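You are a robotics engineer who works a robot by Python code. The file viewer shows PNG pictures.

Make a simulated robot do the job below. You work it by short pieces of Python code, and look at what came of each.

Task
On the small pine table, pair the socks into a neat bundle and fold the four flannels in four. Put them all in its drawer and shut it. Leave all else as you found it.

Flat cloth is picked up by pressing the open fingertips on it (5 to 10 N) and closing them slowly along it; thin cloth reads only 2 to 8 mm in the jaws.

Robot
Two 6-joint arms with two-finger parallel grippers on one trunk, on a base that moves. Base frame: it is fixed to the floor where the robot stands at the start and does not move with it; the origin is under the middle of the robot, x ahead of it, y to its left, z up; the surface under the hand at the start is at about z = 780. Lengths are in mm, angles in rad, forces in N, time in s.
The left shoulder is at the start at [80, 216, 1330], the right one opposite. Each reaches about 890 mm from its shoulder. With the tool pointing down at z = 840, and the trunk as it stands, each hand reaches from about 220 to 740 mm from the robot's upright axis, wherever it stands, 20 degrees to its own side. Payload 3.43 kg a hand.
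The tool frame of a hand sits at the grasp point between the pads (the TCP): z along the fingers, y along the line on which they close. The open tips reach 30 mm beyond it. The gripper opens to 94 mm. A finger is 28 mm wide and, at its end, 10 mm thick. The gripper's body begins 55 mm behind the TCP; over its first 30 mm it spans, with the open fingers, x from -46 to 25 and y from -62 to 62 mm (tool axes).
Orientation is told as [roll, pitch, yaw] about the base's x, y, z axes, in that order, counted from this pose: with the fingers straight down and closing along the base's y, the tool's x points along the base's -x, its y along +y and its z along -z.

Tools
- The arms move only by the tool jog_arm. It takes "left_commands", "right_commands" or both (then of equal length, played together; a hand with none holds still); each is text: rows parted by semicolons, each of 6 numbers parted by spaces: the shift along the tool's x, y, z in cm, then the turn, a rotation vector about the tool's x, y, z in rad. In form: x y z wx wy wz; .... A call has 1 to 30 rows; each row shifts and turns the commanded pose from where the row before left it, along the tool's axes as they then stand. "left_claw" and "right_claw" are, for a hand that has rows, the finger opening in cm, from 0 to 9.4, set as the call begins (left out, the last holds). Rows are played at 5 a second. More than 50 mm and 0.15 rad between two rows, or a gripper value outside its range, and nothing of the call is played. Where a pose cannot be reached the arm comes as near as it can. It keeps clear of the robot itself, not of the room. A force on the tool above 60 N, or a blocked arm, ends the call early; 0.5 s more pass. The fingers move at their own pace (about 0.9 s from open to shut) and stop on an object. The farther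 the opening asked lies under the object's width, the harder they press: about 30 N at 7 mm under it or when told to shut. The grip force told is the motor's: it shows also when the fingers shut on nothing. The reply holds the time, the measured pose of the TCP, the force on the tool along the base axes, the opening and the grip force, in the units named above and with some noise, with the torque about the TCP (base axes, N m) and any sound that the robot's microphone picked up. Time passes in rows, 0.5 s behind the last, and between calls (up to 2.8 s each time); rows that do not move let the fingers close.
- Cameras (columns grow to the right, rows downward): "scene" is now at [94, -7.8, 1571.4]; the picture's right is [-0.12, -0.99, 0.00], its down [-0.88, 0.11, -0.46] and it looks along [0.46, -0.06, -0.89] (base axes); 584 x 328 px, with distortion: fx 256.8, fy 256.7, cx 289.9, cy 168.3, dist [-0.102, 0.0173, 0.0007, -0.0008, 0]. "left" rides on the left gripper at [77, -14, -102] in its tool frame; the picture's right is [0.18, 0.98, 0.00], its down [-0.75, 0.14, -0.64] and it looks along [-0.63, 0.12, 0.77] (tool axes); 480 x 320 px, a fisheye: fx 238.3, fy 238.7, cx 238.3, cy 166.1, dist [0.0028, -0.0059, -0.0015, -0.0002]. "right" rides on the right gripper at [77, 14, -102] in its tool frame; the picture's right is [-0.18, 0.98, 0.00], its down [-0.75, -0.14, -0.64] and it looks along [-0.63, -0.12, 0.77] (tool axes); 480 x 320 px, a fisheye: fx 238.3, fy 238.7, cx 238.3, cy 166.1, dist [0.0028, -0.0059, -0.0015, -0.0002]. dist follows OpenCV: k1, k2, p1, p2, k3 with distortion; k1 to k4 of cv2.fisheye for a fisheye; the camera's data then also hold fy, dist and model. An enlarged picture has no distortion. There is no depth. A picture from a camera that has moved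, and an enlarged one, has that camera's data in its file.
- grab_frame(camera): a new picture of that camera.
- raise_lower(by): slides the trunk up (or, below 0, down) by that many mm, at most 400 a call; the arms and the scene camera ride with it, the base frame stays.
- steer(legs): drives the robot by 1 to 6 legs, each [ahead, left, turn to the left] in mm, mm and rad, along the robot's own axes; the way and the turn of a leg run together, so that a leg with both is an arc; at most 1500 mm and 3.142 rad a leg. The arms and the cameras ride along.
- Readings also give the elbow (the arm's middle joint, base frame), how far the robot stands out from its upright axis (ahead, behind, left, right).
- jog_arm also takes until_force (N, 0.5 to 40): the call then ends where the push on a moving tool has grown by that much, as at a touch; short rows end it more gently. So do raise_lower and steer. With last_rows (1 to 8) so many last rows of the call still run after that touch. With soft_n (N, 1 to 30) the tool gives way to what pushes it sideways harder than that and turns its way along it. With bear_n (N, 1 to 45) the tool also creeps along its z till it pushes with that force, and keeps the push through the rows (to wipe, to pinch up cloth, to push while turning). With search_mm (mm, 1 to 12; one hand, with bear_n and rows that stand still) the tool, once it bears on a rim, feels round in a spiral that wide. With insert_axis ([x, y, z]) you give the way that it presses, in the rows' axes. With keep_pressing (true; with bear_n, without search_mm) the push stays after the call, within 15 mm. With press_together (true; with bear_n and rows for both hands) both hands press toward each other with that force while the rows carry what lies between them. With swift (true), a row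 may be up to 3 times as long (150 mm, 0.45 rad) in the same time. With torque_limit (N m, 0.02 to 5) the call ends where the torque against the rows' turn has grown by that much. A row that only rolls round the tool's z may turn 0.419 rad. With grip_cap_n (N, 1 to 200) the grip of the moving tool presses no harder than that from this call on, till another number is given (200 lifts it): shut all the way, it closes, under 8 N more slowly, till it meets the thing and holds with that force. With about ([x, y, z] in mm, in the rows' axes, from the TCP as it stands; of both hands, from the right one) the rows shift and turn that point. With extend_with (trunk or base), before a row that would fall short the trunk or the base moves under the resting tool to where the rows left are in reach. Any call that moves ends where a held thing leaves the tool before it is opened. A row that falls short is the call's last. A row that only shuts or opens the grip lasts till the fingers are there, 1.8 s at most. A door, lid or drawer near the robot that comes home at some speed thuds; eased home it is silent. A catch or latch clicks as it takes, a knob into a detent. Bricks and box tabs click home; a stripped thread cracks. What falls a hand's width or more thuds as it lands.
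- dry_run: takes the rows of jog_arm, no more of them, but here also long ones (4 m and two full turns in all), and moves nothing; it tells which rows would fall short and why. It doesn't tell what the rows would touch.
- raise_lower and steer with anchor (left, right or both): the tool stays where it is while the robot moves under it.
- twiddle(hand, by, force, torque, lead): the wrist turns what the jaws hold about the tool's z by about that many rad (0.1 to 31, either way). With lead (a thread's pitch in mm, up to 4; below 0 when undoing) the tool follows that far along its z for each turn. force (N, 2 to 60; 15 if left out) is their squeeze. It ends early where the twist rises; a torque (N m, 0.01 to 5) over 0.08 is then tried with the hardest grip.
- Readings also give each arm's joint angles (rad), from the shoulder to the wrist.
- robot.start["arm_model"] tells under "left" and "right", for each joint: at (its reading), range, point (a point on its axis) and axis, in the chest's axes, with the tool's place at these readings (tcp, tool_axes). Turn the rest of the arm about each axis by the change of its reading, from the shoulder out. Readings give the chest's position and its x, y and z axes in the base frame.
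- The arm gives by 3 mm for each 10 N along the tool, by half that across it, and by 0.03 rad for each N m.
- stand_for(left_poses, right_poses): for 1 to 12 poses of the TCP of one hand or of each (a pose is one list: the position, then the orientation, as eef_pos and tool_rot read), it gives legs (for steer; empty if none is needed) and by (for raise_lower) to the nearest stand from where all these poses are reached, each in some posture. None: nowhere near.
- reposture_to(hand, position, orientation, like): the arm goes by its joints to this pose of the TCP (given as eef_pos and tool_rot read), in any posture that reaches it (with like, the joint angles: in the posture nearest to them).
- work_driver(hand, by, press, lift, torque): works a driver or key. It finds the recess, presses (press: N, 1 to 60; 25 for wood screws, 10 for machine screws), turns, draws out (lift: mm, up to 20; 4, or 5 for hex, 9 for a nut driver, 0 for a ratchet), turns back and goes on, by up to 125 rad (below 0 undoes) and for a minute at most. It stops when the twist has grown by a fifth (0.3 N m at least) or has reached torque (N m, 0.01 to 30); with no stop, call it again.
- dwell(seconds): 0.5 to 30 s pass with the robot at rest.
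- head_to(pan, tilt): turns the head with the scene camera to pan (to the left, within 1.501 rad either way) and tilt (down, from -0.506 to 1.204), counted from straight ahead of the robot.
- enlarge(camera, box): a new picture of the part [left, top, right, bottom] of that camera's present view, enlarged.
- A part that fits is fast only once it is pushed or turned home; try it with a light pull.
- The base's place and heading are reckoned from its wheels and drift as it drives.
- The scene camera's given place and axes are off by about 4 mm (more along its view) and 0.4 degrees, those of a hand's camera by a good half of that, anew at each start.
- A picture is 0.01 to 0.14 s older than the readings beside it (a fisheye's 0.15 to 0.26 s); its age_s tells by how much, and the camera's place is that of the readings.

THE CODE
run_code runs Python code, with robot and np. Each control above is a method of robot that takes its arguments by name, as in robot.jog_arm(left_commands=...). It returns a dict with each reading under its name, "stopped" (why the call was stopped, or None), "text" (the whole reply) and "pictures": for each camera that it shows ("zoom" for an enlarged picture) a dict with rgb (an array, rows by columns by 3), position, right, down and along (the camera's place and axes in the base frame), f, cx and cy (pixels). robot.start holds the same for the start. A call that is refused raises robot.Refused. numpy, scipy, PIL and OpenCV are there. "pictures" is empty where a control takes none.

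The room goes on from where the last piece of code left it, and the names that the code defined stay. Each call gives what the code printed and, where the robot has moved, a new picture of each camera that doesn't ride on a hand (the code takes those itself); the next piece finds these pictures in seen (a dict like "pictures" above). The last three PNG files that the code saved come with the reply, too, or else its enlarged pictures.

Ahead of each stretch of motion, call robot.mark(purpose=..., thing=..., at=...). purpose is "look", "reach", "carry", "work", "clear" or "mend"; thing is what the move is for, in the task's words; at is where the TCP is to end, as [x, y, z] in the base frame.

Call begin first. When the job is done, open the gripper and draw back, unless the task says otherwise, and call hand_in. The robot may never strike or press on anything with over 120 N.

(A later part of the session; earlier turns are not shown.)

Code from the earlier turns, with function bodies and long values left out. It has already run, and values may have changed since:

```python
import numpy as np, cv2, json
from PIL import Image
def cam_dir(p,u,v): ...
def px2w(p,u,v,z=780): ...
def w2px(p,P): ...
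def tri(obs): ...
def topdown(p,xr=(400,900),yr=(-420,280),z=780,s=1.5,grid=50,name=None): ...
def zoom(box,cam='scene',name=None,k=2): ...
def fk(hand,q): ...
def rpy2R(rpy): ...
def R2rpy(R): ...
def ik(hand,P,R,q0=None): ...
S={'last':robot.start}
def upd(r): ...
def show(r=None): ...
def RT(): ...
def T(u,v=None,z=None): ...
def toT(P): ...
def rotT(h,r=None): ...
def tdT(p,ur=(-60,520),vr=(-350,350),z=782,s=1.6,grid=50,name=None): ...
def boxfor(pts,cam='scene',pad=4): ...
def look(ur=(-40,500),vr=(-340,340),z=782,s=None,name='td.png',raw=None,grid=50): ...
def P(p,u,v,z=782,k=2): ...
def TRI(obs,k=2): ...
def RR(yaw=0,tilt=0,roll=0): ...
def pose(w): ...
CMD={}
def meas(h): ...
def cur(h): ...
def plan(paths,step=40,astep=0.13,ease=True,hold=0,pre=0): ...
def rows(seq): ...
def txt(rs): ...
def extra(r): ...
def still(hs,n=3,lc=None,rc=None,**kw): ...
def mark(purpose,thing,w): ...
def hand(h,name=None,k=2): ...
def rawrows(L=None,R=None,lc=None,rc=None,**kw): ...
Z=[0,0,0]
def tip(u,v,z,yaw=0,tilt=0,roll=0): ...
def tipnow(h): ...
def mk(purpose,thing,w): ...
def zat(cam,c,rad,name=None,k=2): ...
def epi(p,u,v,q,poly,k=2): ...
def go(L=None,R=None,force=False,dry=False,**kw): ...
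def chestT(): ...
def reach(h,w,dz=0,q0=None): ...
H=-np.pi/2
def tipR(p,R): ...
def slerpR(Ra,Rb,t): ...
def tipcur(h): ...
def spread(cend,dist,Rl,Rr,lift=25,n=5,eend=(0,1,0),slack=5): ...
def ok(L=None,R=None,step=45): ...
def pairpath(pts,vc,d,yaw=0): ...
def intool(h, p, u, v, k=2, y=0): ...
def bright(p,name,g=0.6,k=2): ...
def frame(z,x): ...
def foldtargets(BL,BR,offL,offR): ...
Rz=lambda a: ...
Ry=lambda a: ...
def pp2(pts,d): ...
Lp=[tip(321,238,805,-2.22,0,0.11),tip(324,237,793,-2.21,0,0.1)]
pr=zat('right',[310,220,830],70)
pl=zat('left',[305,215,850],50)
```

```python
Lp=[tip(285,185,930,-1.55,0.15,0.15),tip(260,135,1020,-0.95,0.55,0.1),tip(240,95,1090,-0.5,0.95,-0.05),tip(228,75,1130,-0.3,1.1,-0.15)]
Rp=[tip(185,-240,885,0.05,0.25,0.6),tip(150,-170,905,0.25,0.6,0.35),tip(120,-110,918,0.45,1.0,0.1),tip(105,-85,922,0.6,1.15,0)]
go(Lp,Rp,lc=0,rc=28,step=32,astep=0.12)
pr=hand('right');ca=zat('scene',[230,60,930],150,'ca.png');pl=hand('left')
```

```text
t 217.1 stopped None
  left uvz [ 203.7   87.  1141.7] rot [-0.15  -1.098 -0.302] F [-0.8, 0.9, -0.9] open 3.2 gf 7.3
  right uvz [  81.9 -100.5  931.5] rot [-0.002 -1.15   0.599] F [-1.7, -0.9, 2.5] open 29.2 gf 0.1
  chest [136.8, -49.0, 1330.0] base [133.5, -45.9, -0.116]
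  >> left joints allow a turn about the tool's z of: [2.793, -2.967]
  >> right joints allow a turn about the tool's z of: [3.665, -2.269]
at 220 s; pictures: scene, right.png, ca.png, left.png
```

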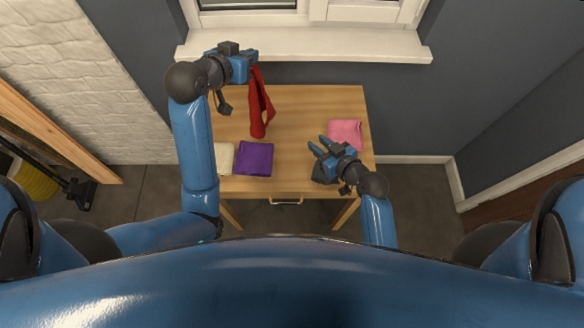

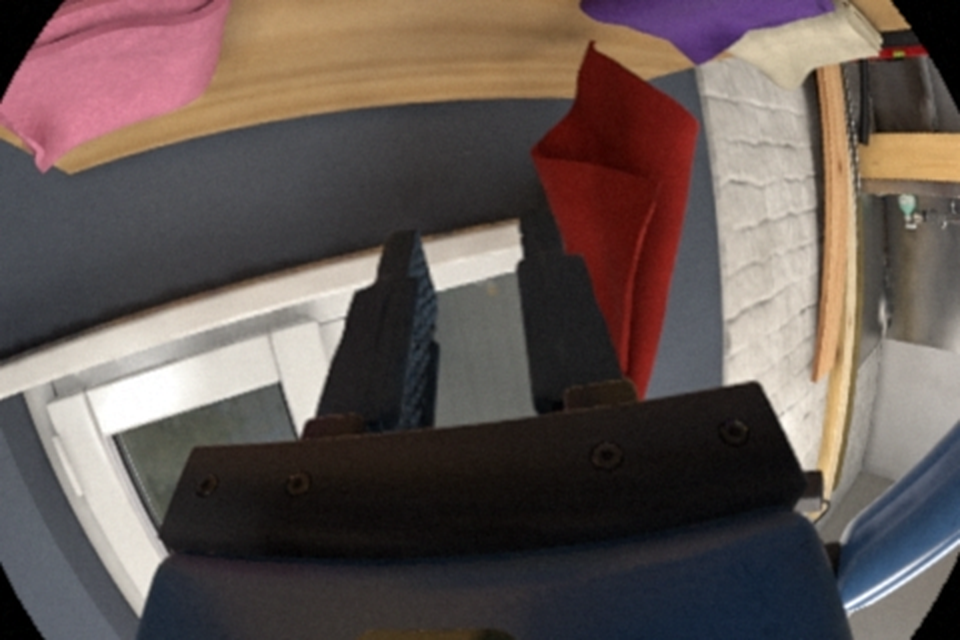

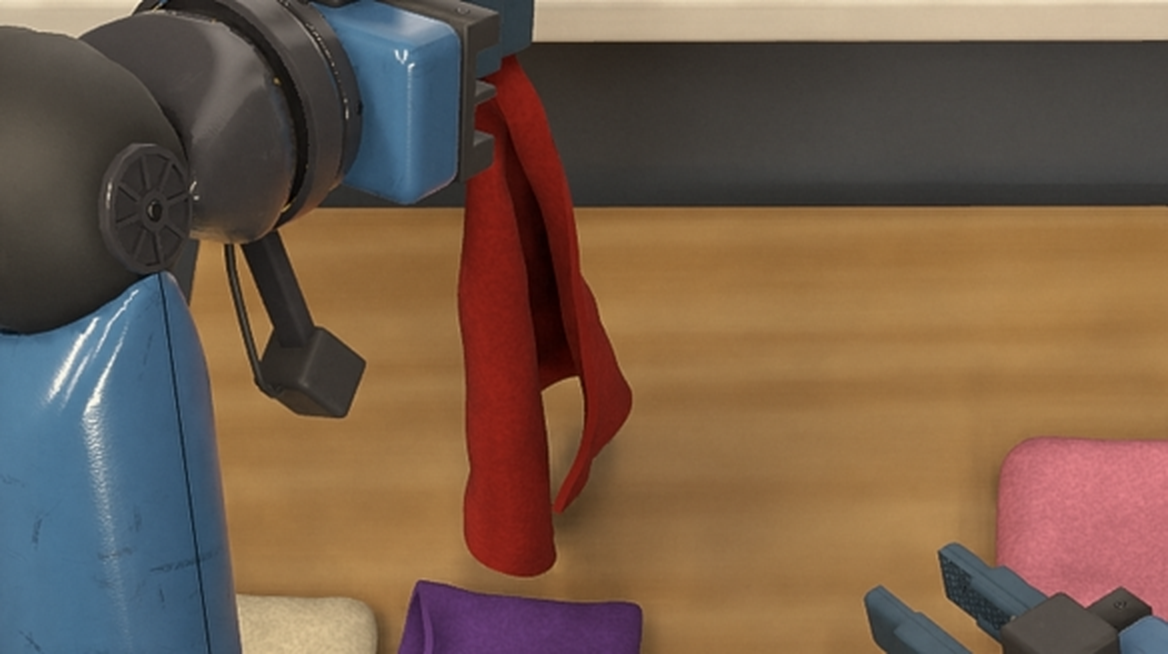

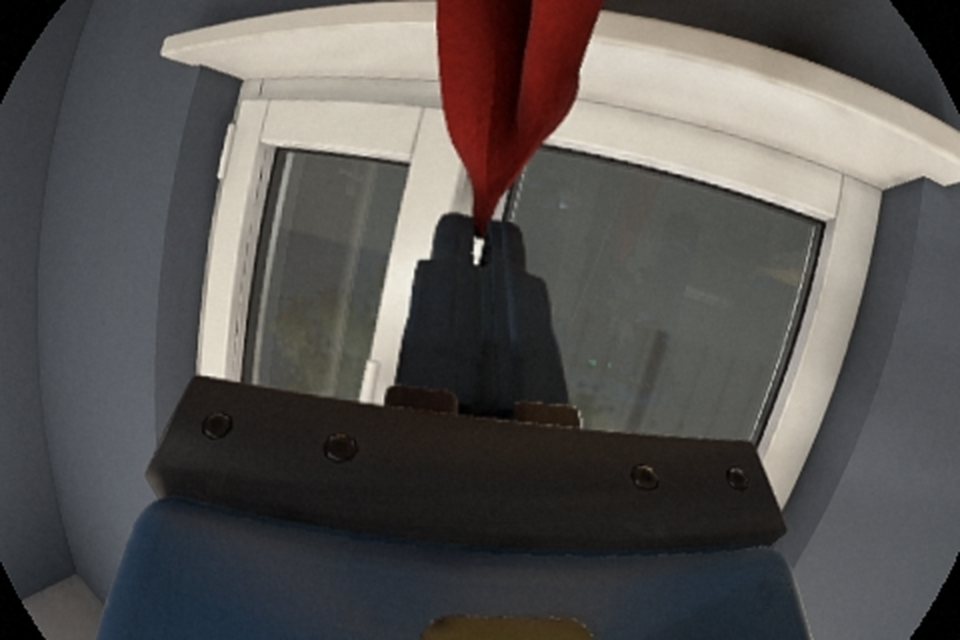

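```python
ca=zat('scene',[190,60,920],80);bright(ca,'ca.png',0.6); cc=zoom([255,40,365,150],cam='right');bright(cc,'cc.png',0.6)
```

```text
at 224 s; pictures: ca.png, cc.png
```

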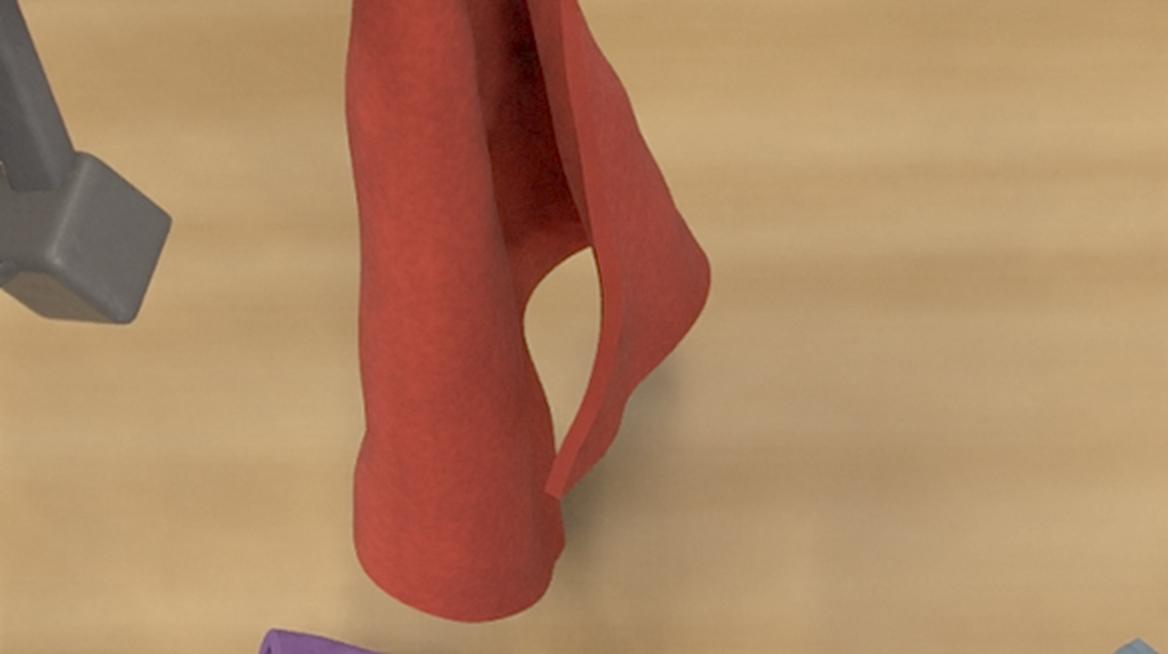

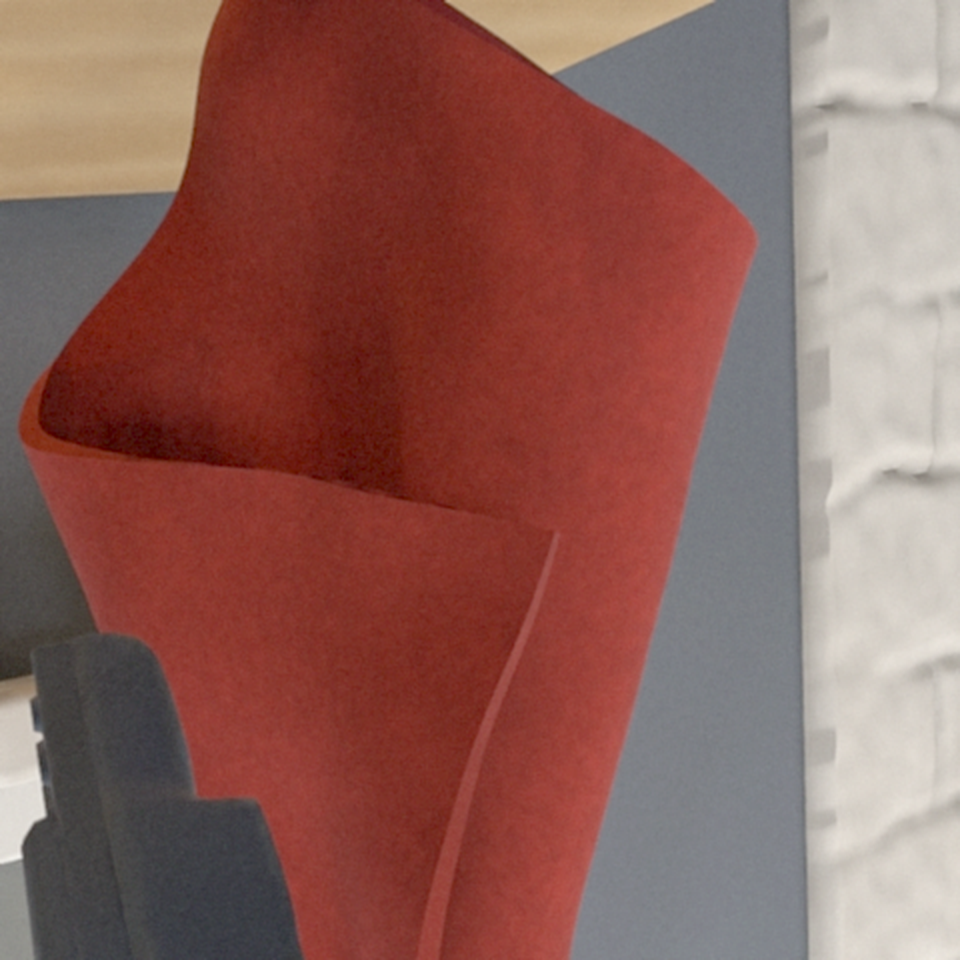

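```python
cD,e=TRI([(ca,553,494),(cc,556,533)]);print(cD,e,np.linalg.norm(cD-tipnow('left')))
te=[(553,494),(590,410),(612,320),(600,240),(572,60)];be=[(560,497),(605,455),(630,395),(690,325),(711,270)]
for uv in [(530,615),(490,718),(455,840),(432,950)]: print('t',epi(cc,*uv,ca,te))
for uv in [(470,513),(380,493),(250,468),(100,452)]: print('b',epi(cc,*uv,ca,be))
print('fold bottom',epi(cc,756,240,ca,[(355,540),(400,600),(470,622),(540,595),(565,540)]))
print('fold right silhouette at z',[(z_,P(ca,550,420,z_),P(ca,525,320,z_)) for z_ in (870,900,930)])
```

```text
[154.   70.  908.3] [0.0, 0.0] 231.93966887964646
t (array([156.1,  65.3, 920.1]), 0.0, array([568., 460.]))
t (array([159.8,  58.9, 935.3]), 0.0, array([590., 410.]))
t (array([164.4,  53.8, 954.6]), 0.1, array([606., 345.]))
t (array([170.3,  52.7, 973.9]), 0.0, array([605., 273.]))
b (array([164.1,  62.4, 902.9]), 0.0, array([588., 471.]))
b (array([177.7,  57.3, 897.1]), 0.1, array([612., 438.]))
b (array([200.9,  50.8, 888.8]), 0.0, array([644., 379.]))
b (array([227.3,  39. , 880.5]), 0.0, array([695., 312.]))
fold bottom (array([147.3, 112.2, 869.1]), 0.6, array([400., 600.]))
fold right silhouette at z [(870, array([201.3,  76.4, 870. ]), array([232.5,  84.3, 870. ])), (900, array([180.9,  72.6, 900. ]), array([210.8,  80.2, 900. ])), (930, array([160.6,  68.8, 930. ]), array([189.2,  76.1, 930. ]))]
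at 224 s; pictures: none, as the robot has not moved
```

```python
Rg=frame([0.92,0.09,-0.38],[-0.36,0.16,-0.92]); tp=np.array([177,39,908.])
R1=cur('right')[1]
Rp=[tipR([112,-25,928],slerpR(R1,Rg,0.6)),tipR(tp-52*Rg[:,2]+[0,-6,8],Rg)]
Lp=[tip(232,80,1130,0.0,1.1,-0.15),tip(235,85,1130,0.3,1.1,-0.15)]
print(ok(Lp,Rp))
mk('reach','red flannel',tipR(tp,Rg))
go(Lp,Rp,rc=24,step=22,astep=0.08,hold=2)
```

```text
OK
t 226.3 stopped None
  left uvz [ 208.    81.4 1141.9] rot [-0.154 -1.103  0.302] F [-1.9, 1.8, 1.5] open 2.9 gf 7.1
  right uvz [100.9  25.7 944.6] rot [ 0.45  -1.14  -0.394] F [0.1, 0.2, 2.1] open 24.1 gf 0.2
  chest [136.5, -49.0, 1330.0] base [133.5, -45.9, -0.116]
  >> left joints allow a turn about the tool's z of: [3.316, -2.618]
  >> right joints allow a turn about the tool's z of: [1.745, -4.014]
at 227 s; pictures: scene
```

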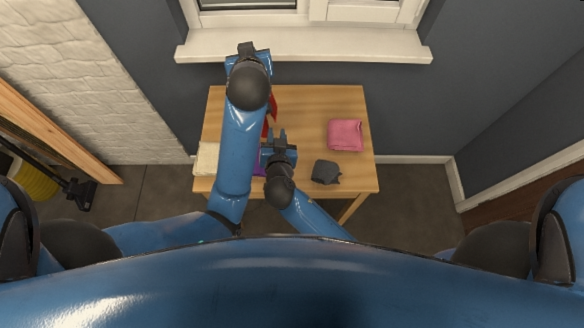

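```python
ca=zat('scene',[175,35,915],70);bright(ca,'ca.png',0.6); cc=zat('right',[177,35,912],55);bright(cc,'cc.png',0.6)
```

```text
at 228 s; pictures: ca.png, cc.png
```

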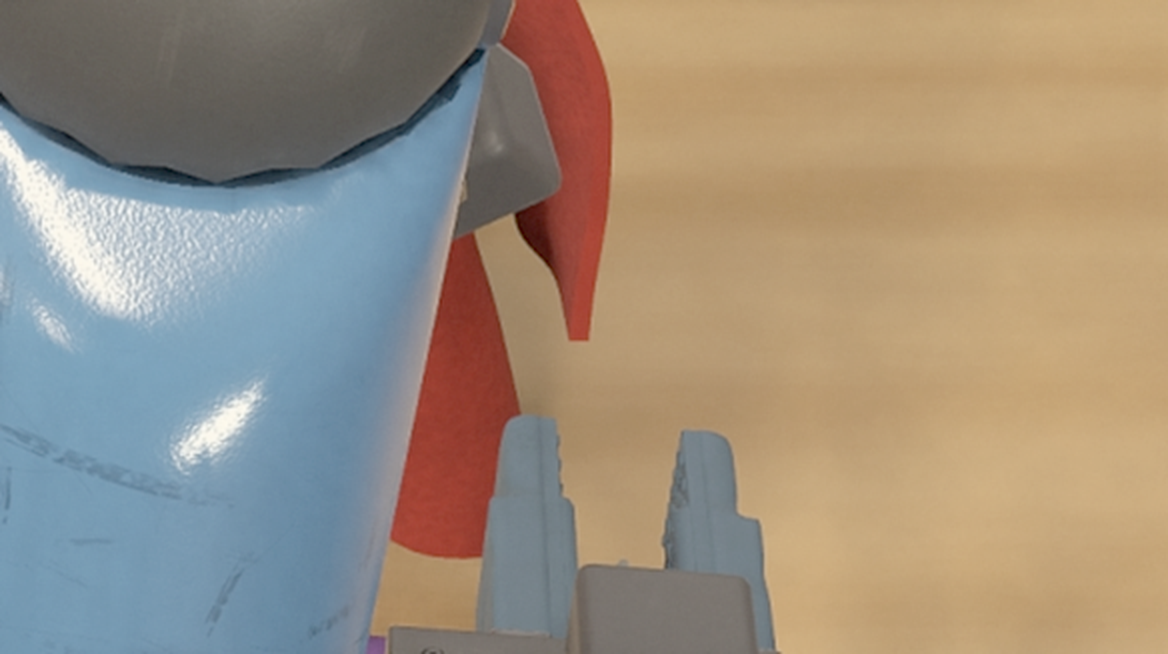

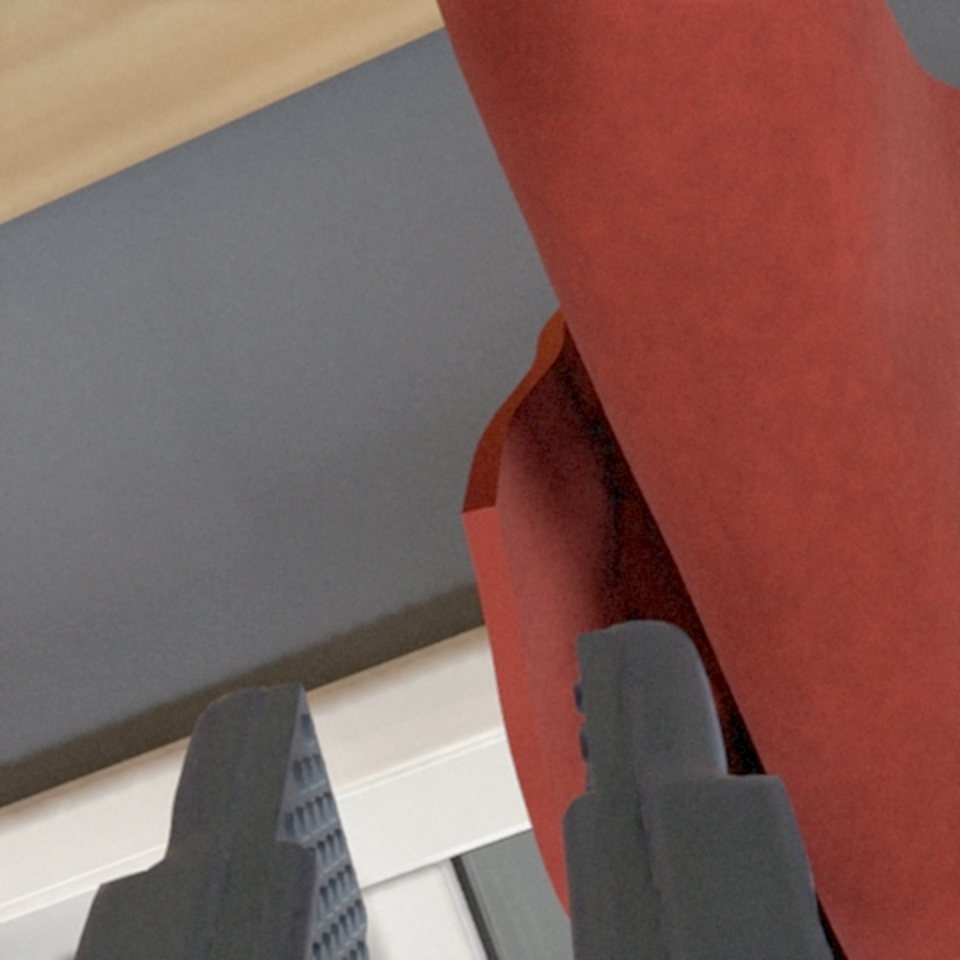

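```python
cD,e=TRI([(ca,579,341),(cc,480,510)]);p,R=meas('right'); ct=R.T@(cD-p); print(cD,e,'in tool',ct.round(1))
tp=p+R@(ct+[-12,-2,21]); Rg=cur('right')[1]
Rp=[tipR(tp-26*Rg[:,2],Rg),tipR(tp,Rg)]
mk('reach','red flannel',Rp[-1])
go(R=Rp,step=22,quiet=True)
cc=zat('right',tp,50);bright(cc,'c0.png',0.6)
```

```text
[179.1  37.  909. ] [0.7, 0.7] in tool [ 4.   3.2 86.5]
at 230 s; pictures: scene, c0.png
```

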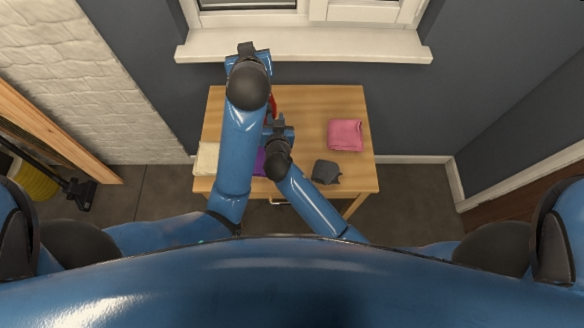

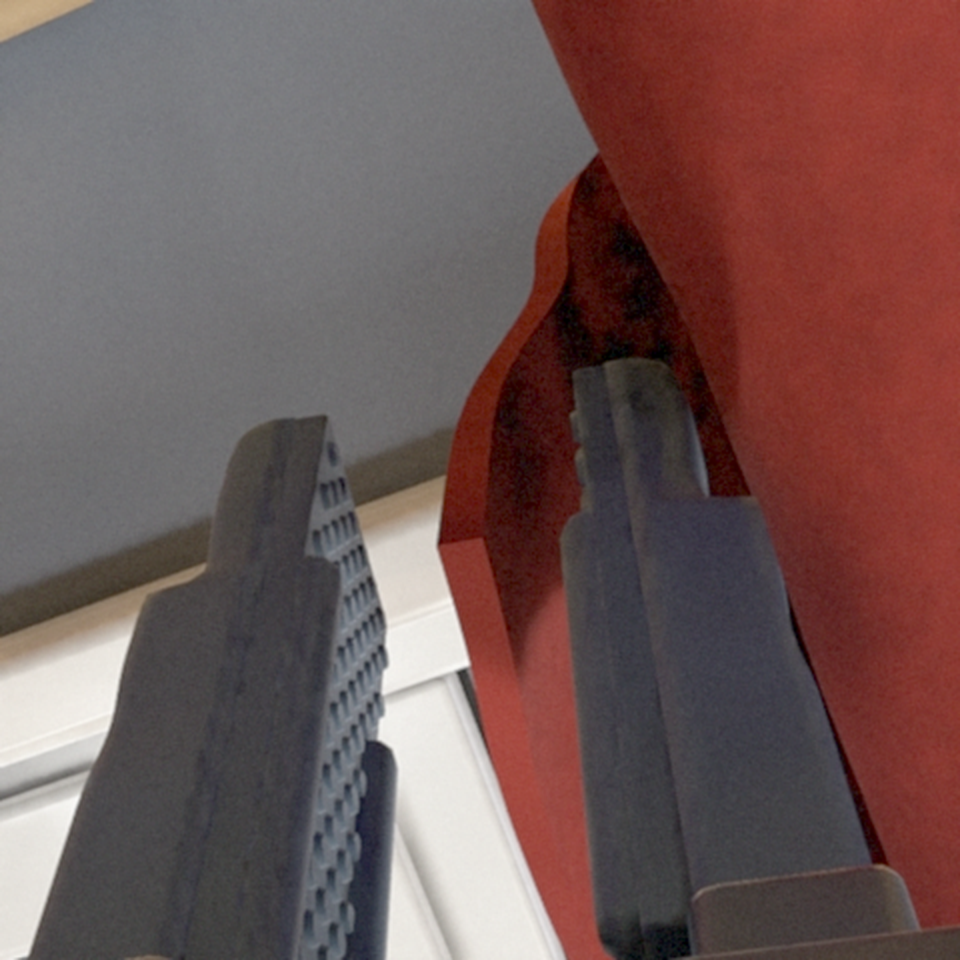

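```python
still(['right'],n=1,rc=0)
print(np.linalg.norm(tipnow('left')-tipnow('right')))
Rl=frame([0.5,-0.72,-0.46],[0.0,0.55,-0.85])
Lp,Rp=spread([205,12,1038],220,Rl,RR(-H,0,-1.0),lift=20)
print(ok(Lp,Rp))
mk('work','red flannel',Rp[-1])
go(Lp,Rp,step=26,astep=0.11,hold=2)
pl=hand('left');pr=hand('right');ca=zat('scene',[205,12,900],200);bright(ca,'ca.png',0.75)
```

```text
t 232.1 stopped None
  left uvz [ 208.    81.8 1141.7] rot [-0.154 -1.101  0.3  ] F [-1.4, 2.6, 2.1] open 2.9 gf 6.8
  right uvz [175.5  32.4 919.9] rot [ 0.45  -1.138 -0.393] F [0.9, 1.3, 1.7] open 2.9 gf 30.1
  chest [136.6, -48.9, 1330.0] base [133.5, -45.9, -0.116]
  >> right joints allow a turn about the tool's z of: [1.92, -4.014]
227.53920541304518
OK
t 236.9 stopped None
  left uvz [ 190.1  138.1 1051. ] rot [ 0.539 -1.033 -1.595] F [-5.6, -15.8, 2.9] open 2.9 gf 30.2
  right uvz [ 179.   -92.1 1050.4] rot [-0.998 -0.005  1.588] F [3.1, 20.1, -0.3] open 2.9 gf 30.1
  chest [136.6, -48.9, 1330.0] base [133.5, -45.9, -0.116]
  >> left joints allow a turn about the tool's z of: [1.745, -4.014]
  >> right joints allow a turn about the tool's z of: [4.189, -1.745]
at 239 s; pictures: scene, left.png, right.png, ca.png
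```

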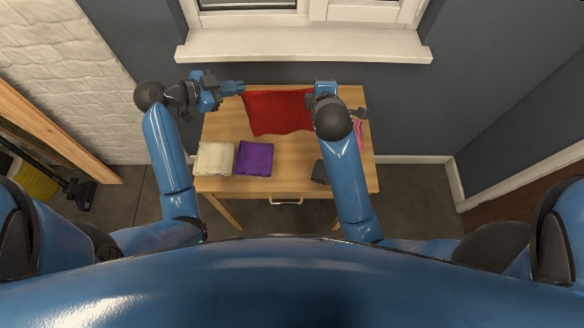

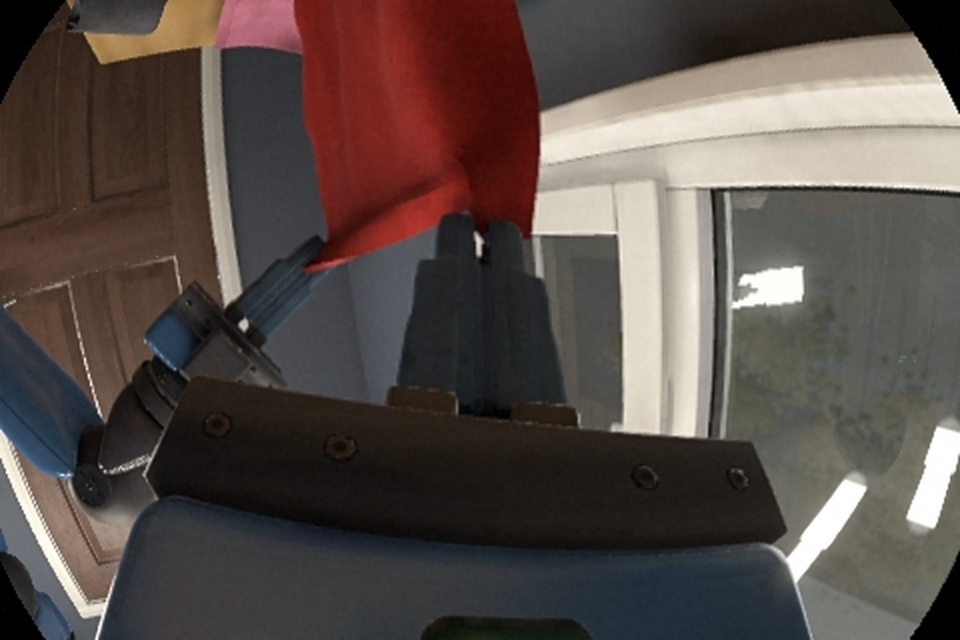

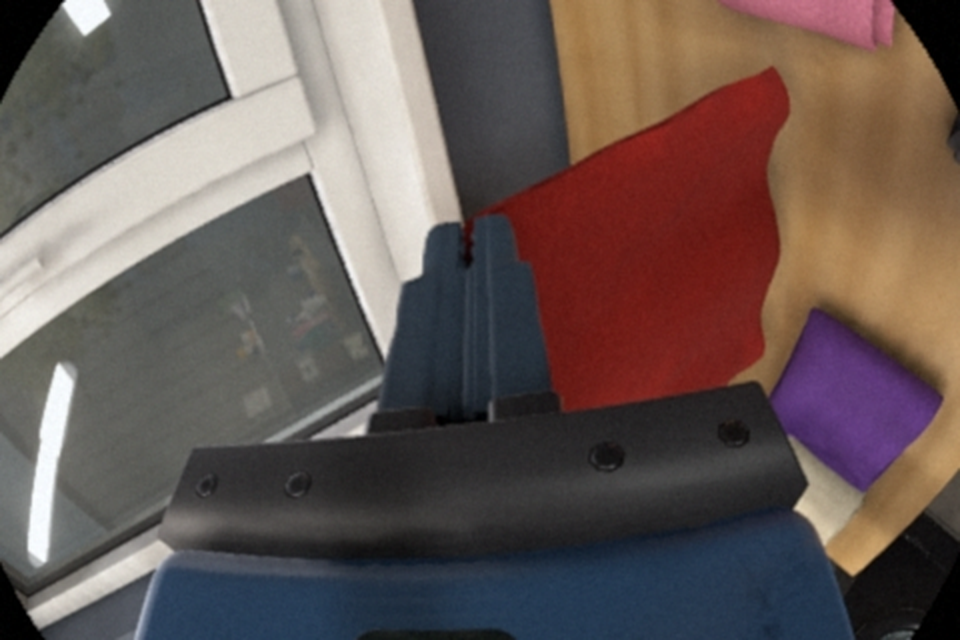

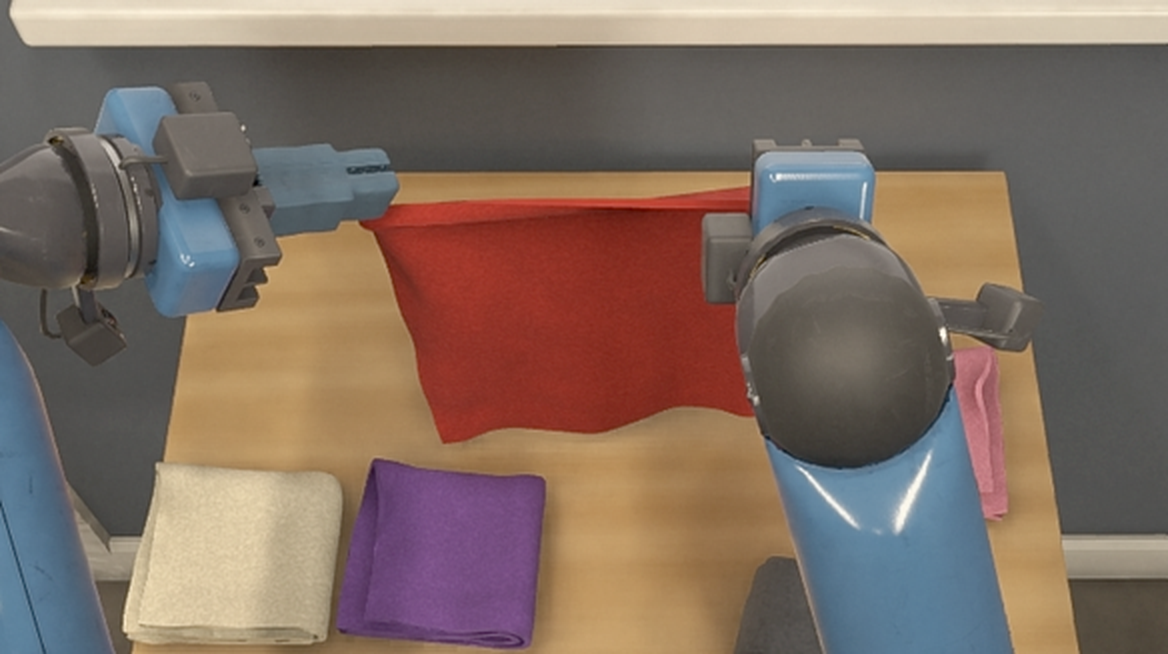

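```python
print(CMD)
for h in ['left','right']:
    print(h, tipnow(h), tipcur(h))
```

```text
{'right': (array([ 179.75587046,  -98.        , 1054.20906918]), array([[-1.04266307e-16, -5.40302306e-01,  8.41470985e-01],
       [-1.00000000e+00,  1.75833728e-17, -1.08235432e-16],
       [ 1.39799437e-16, -8.41470985e-01, -5.40302306e-01]])), 'left': (array([ 189.84771183,  143.81929496, 1051.94010511]), array([[ 0.00251975,  0.86307103,  0.50507627],
       [ 0.5396296 ,  0.42405224, -0.72730983],
       [-0.84189877,  0.27438674, -0.46467017]]))}
left [ 204.9  115.7 1037.8] [ 204.93352264  115.65397806 1037.81140557]
right [ 204.2  -91.6 1034.1] [ 204.22321834  -92.13710313 1034.19093082]
at 239 s; pictures: none, as the robot has not moved
```

```python
show()
p=robot.grab_frame(camera='scene')['pictures']['scene']
Image.fromarray(p['rgb']).resize((1168,656),Image.LANCZOS).save('scene.png')
pl=hand('left'); pr=hand('right')
```

```text
t 236.9 stopped None
  left uvz [ 190.1  138.1 1051. ] rot [ 0.539 -1.033 -1.595] F [-5.6, -15.8, 2.9] open 2.9 gf 30.2
  right uvz [ 179.   -92.1 1050.4] rot [-0.998 -0.005  1.588] F [3.1, 20.1, -0.3] open 2.9 gf 30.1
  chest [136.6, -48.9, 1330.0] base [133.5, -45.9, -0.116]
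at 239 s; pictures: scene.png, left.png, right.png
```

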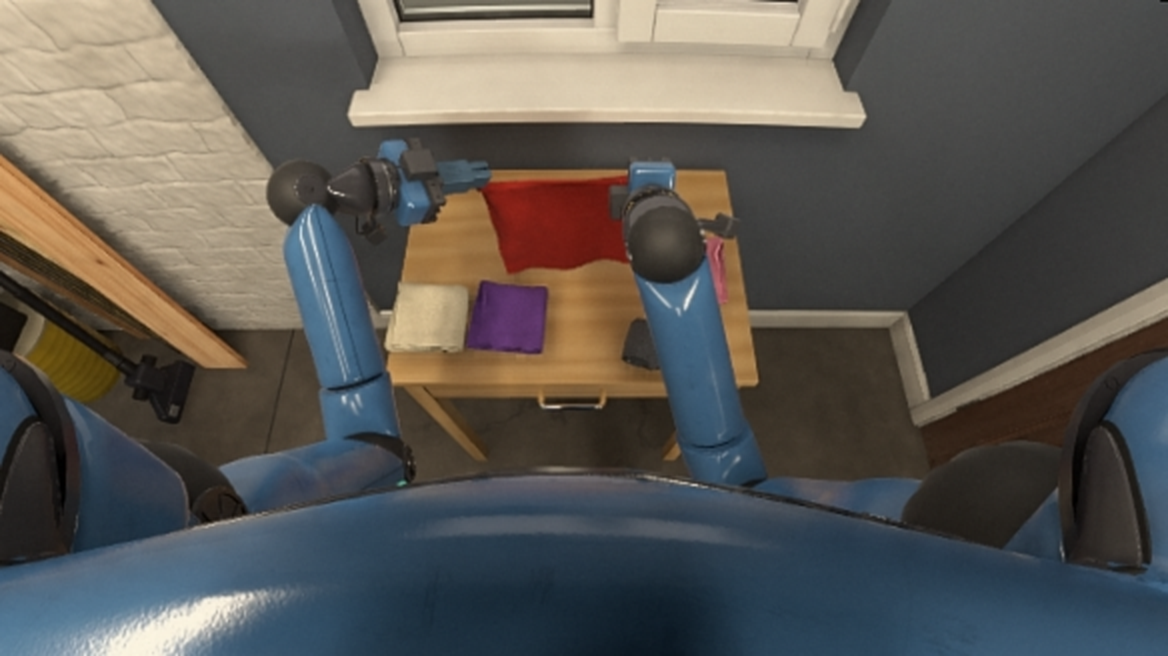

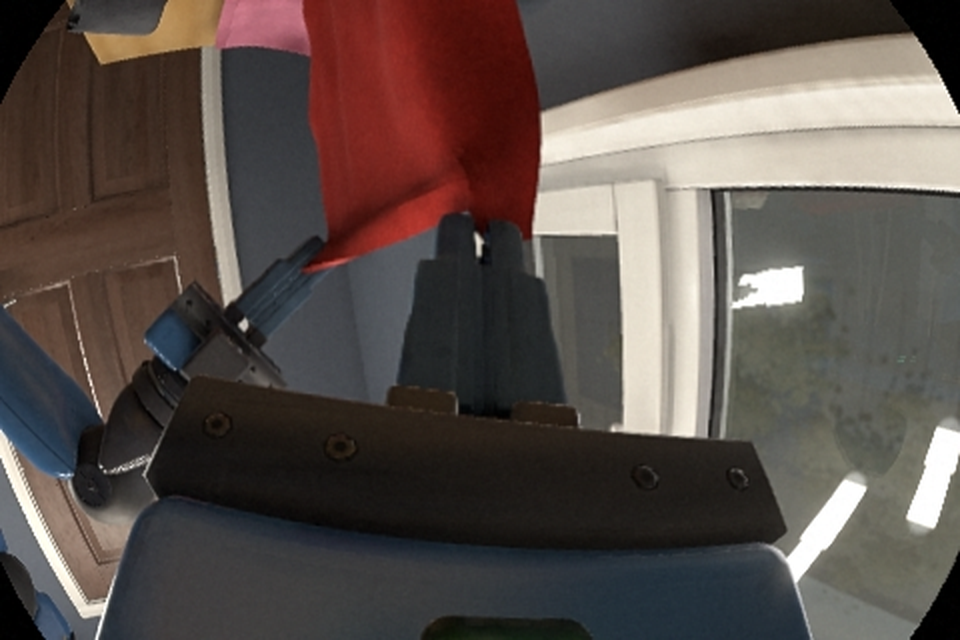

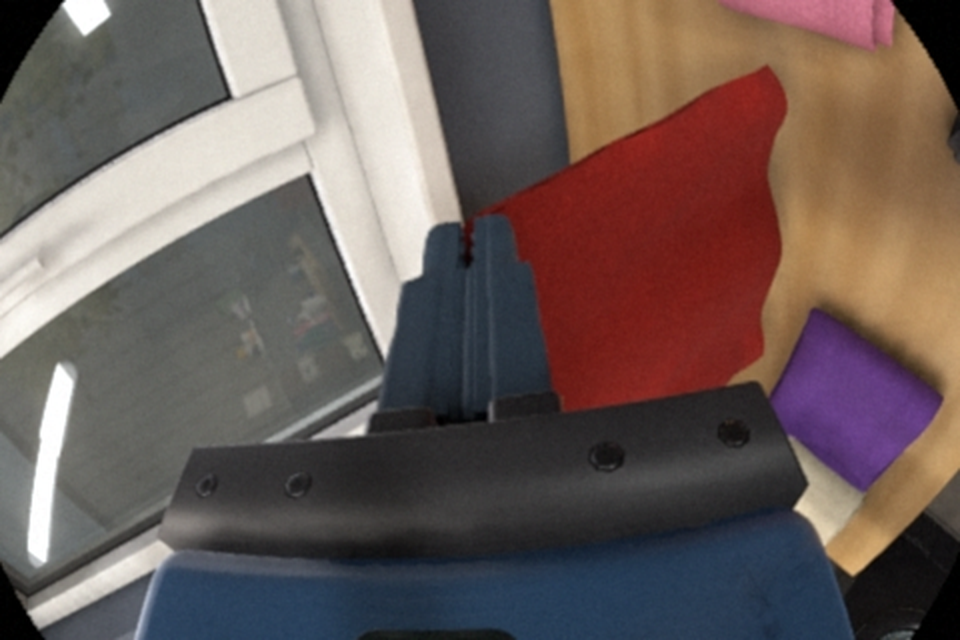

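```python
ps=zat('scene',[205,40,850],150,'zs.png')
prz=zoom([330,10,440,200],'right','zr.png')
for z in (785,795,805,815):
    print(z,'scene LL',P(p,508,273,z),'right LR',P(pr,768,67,z))
def LD(t,r): return Ry(-t)@frame([0,-np.sin(r),-np.cos(r)],[0,np.cos(r),-np.sin(r)])
print(LD(0.7,0.7).round(2))
for w in [tip(275,120,788,0,0,-0.15),tip(275,120,788,0,0.2,-0.15),tip(275,110,788,0,0.1,-0.15)]:
    for dz in (0,-60,-120): print('right',dz,reach('right',w,dz)[1])
for w in [tip(275,-100,788,0,0,0.15),tip(275,-100,788,0,0.15,0.15)]:
    for dz in (0,-60,-120): print('left',dz,reach('left',w,dz)[1])
print(S['last']['text'])
```

```text
785 scene LL [203.3 116.4 785. ] right LR [ 230.4 -114.1  785. ]
795 scene LL [197.3 114.7 795. ] right LR [ 225.8 -115.9  795. ]
805 scene LL [191.2 113.1 805. ] right LR [ 221.2 -117.8  805. ]
815 scene LL [185.2 111.5 815. ] right LR [ 216.5 -119.6  815. ]
[[ 0.42  0.76  0.49]
 [ 0.76  0.   -0.64]
 [-0.49  0.64 -0.58]]
right 0 43.02785851453932
right -60 25.725877049343577
right -120 12.254006392900221
right 0 20.302894609467778
right -60 1.8587164712894337
right -120 7.55601196889242e-12
right 0 27.36689268561828
right -60 9.519884105381372
right -120 2.4011417187728283e-13
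left 0 28.079774233099393
left -60 10.636163410394131
left -120 2.5346243295023436e-13
left 0 9.866698866046812
left -60 2.62398917999755e-13
left -120 4.0607072926385794e-13
t: 236.9
left_eef_pos: [702.2, 35.0, 1051.0]
left_tool_rot: [0.539, -1.033, -1.712]
left_force: [-5.6, -15.8, 2.9]
left_mean force: [-5.86, -16.01, 3.9]
left_ft_torque: [-0.87, -0.27, 0.21]
left_opening: 2.9
left_gripper_force: 30.2
left_joint angles: [0.23, 0.188, 0.0, 2.025, 1.004, -1.583, -1.148]
left_elbow: [344.0, 168.0, 981.0]
right_eef_pos: [664.3, -192.4, 1050.4]
right_tool_rot: [-0.998, -0.005, 1.471]
right_force: [3.1, 20.1, -0.3]
right_mean force: [3.08, 19.9, -0.49]
right_ft_torque: [-0.13, 0.45, 0.21]
right_opening: 2.9
right_gripper_force: 30.1
right_joint angles: [-0.426, 0.065, 0.0, 2.262, -0.346, -1.381, -1.267]
right_elbow: [248.0, -253.9, 971.0]
left joints allow a turn about the tool's z of: [1.745, -4.014]
right joints allow a turn about the tool's z of: [4.189, -1.745]
trunk travel left (down, up): [-662.0, 178.0]
robot x, y, heading: [133.5, -45.9, -0.116]
stands out: [580.0, 360.0, 360.0, 360.0]
chest position: [136.6, -48.9, 1330.0]
chest axes: [[0.9933, -0.1152, -0.0002], [0.1152, 0.9933, -0.0001], [0.0002, 0.0, 1.0]]
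head pan, tilt: [-0.002, 1.148]
at 239 s; pictures: zs.png, zr.png
```

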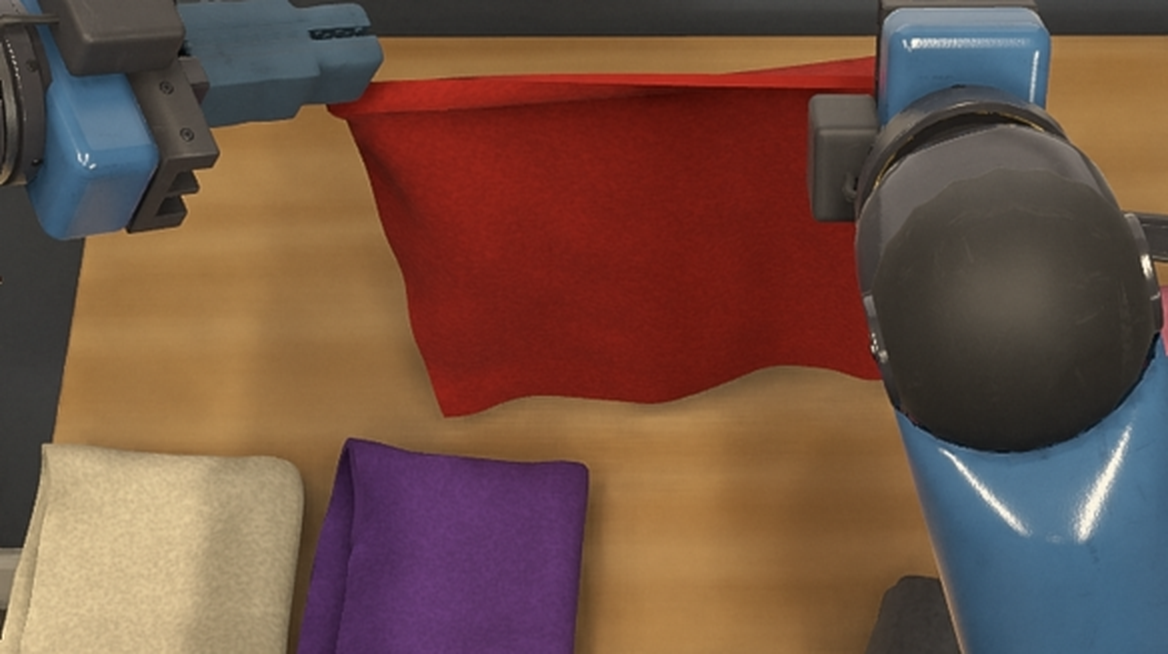

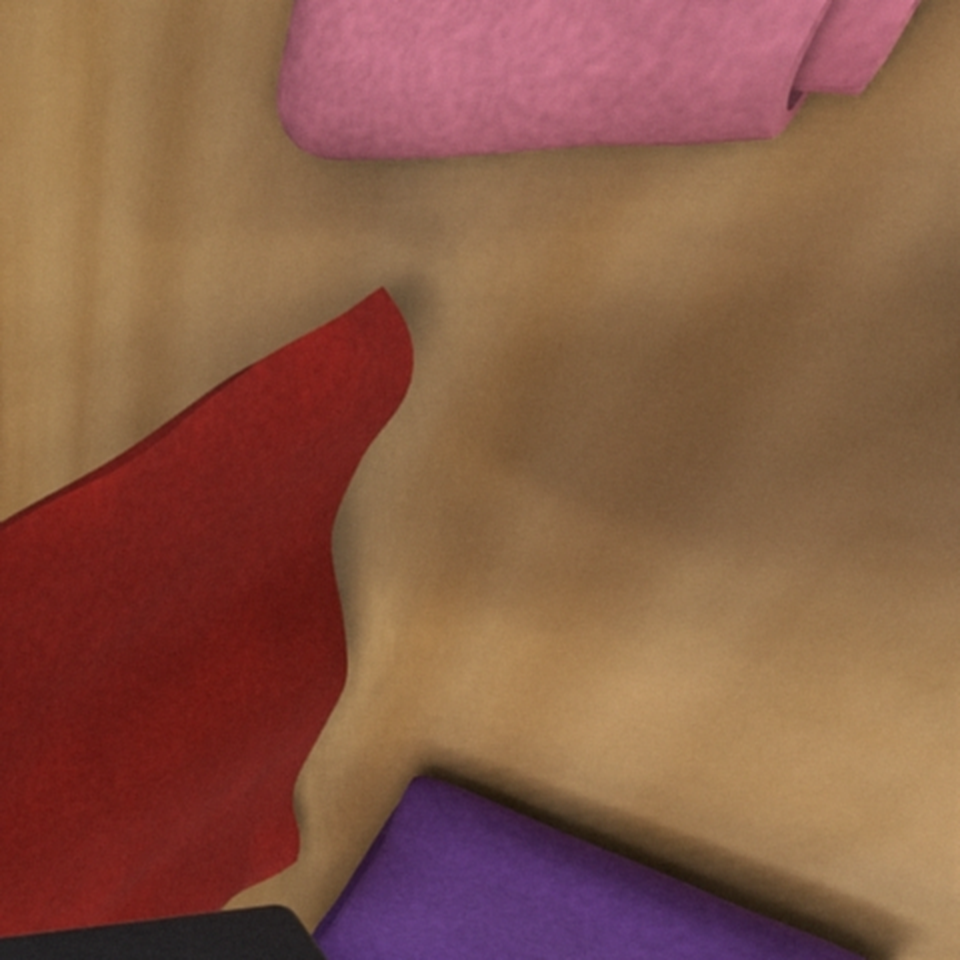

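```python
for z in (1020,1025,1030,1035):
    print(z,'corner',P(ps,328,107,z),'tiplow',P(ps,362,88,z),'edge',P(ps,348,120,z))
pL,RL_=meas('left'); t=pL+30*RL_[:,2]
for nm,q in (('tip',t),('tip+x',t+10*RL_[:,0]),('tip-x',t-10*RL_[:,0])):
    print(nm,q.round(1),2*np.array(w2px(ps,T(q))))
plz=zoom([190,60,290,160],'left','zl.png')
ps2=zat('scene',[200,125,1030],35,'zs2.png')
```

```text
1020 corner [ 194.3  129.3 1020. ] tiplow [ 203.4  117.3 1020. ] edge [ 188.2  121.3 1020. ]
1025 corner [ 190.1  128.1 1025. ] tiplow [ 199.   116.1 1025. ] edge [ 184.   120.1 1025. ]
1030 corner [ 185.8  126.8 1030. ] tiplow [ 194.7  114.9 1030. ] edge [ 179.8  118.9 1030. ]
1035 corner [ 181.6  125.5 1035. ] tiplow [ 190.4  113.7 1035. ] edge [ 175.6  117.7 1035. ]
tip [ 204.9  115.7 1037.8] [358.58104379  51.65108858]
tip+x [ 205.1  120.8 1029.2] [348.81252959  67.53104   ]
tip-x [ 204.8  110.5 1046.4] [368.57924747  35.39774796]
at 239 s; pictures: zl.png, zs2.png
```

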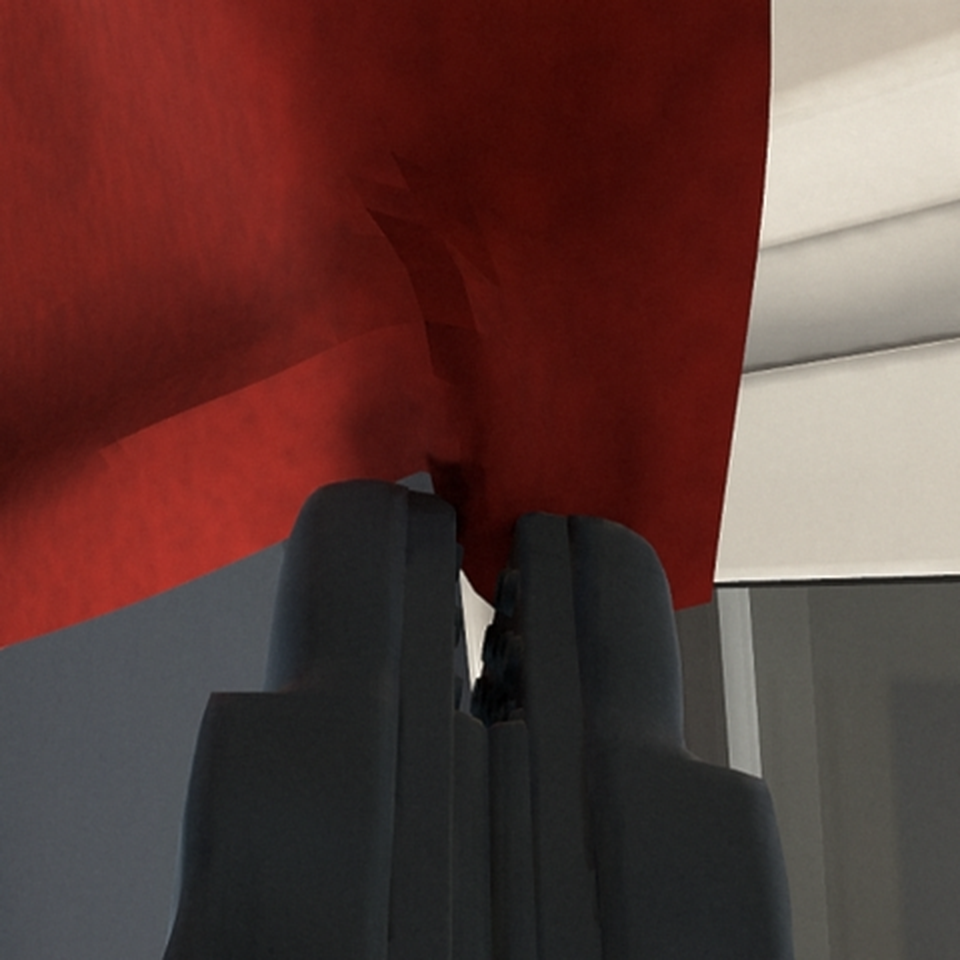

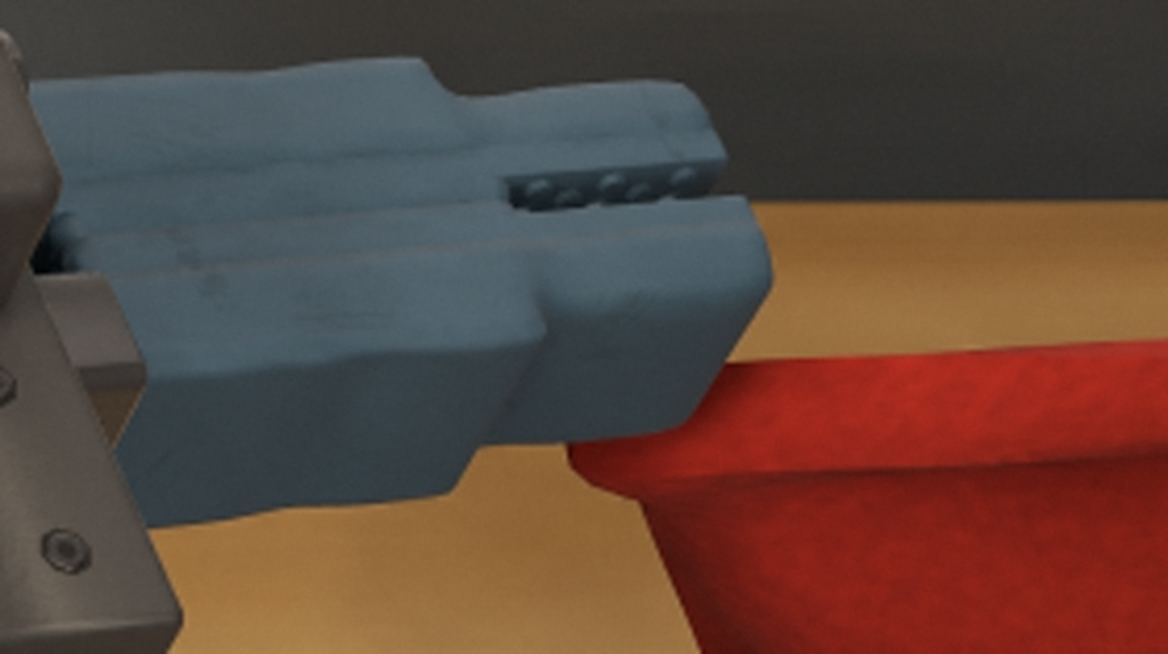

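```python
def GL(p,R): return tipR(np.array(p,float)-12*R[:,0],R)
Rl0=CMD['left'][1]; Rl1=Rz(0.35)@LD(0.45,0.7)
print(Rl1.round(2))
_cur=cur
def cur(h): return CMD[h]
L=[GL((217,104,1042),slerpR(Rl0,Rl1,0.15))]; R=[tip(207,-103,1018,-H,0,-0.95)]
mk('work','red flannel',R[-1])
try: go(L,R,step=14,hold=2)
finally: cur=_cur
print(tipnow('left'),tipnow('right'), tipnow('left')+12*meas('left')[1][:,0])
ps=zat('scene',[205,20,870],160,'zs.png'); pr=hand('right'); pl=hand('left')
```

```text
[[ 0.    0.85  0.53]
 [ 0.81  0.31 -0.49]
 [-0.58  0.43 -0.69]]
t 239.9 stopped None
  left uvz [ 201.1  116.8 1065.1] rot [ 0.548 -0.951 -1.588] F [-2.0, -3.7, 1.2] open 2.2 gf 30.3
  right uvz [ 181.7 -101.5 1032.7] rot [-0.956 -0.004  1.574] F [0.2, 5.6, 4.6] open 2.9 gf 30.5
  chest [136.6, -48.9, 1330.0] base [133.5, -45.9, -0.116]
  >> left joints allow a turn about the tool's z of: [1.92, -4.014]
  >> right joints allow a turn about the tool's z of: [4.189, -1.745]
[ 216.4   95.7 1050.2] [ 206.2 -101.3 1015.4] [ 216.51991113  102.66940112 1040.43203863]
at 242 s; pictures: scene, zs.png, right.png, left.png
```

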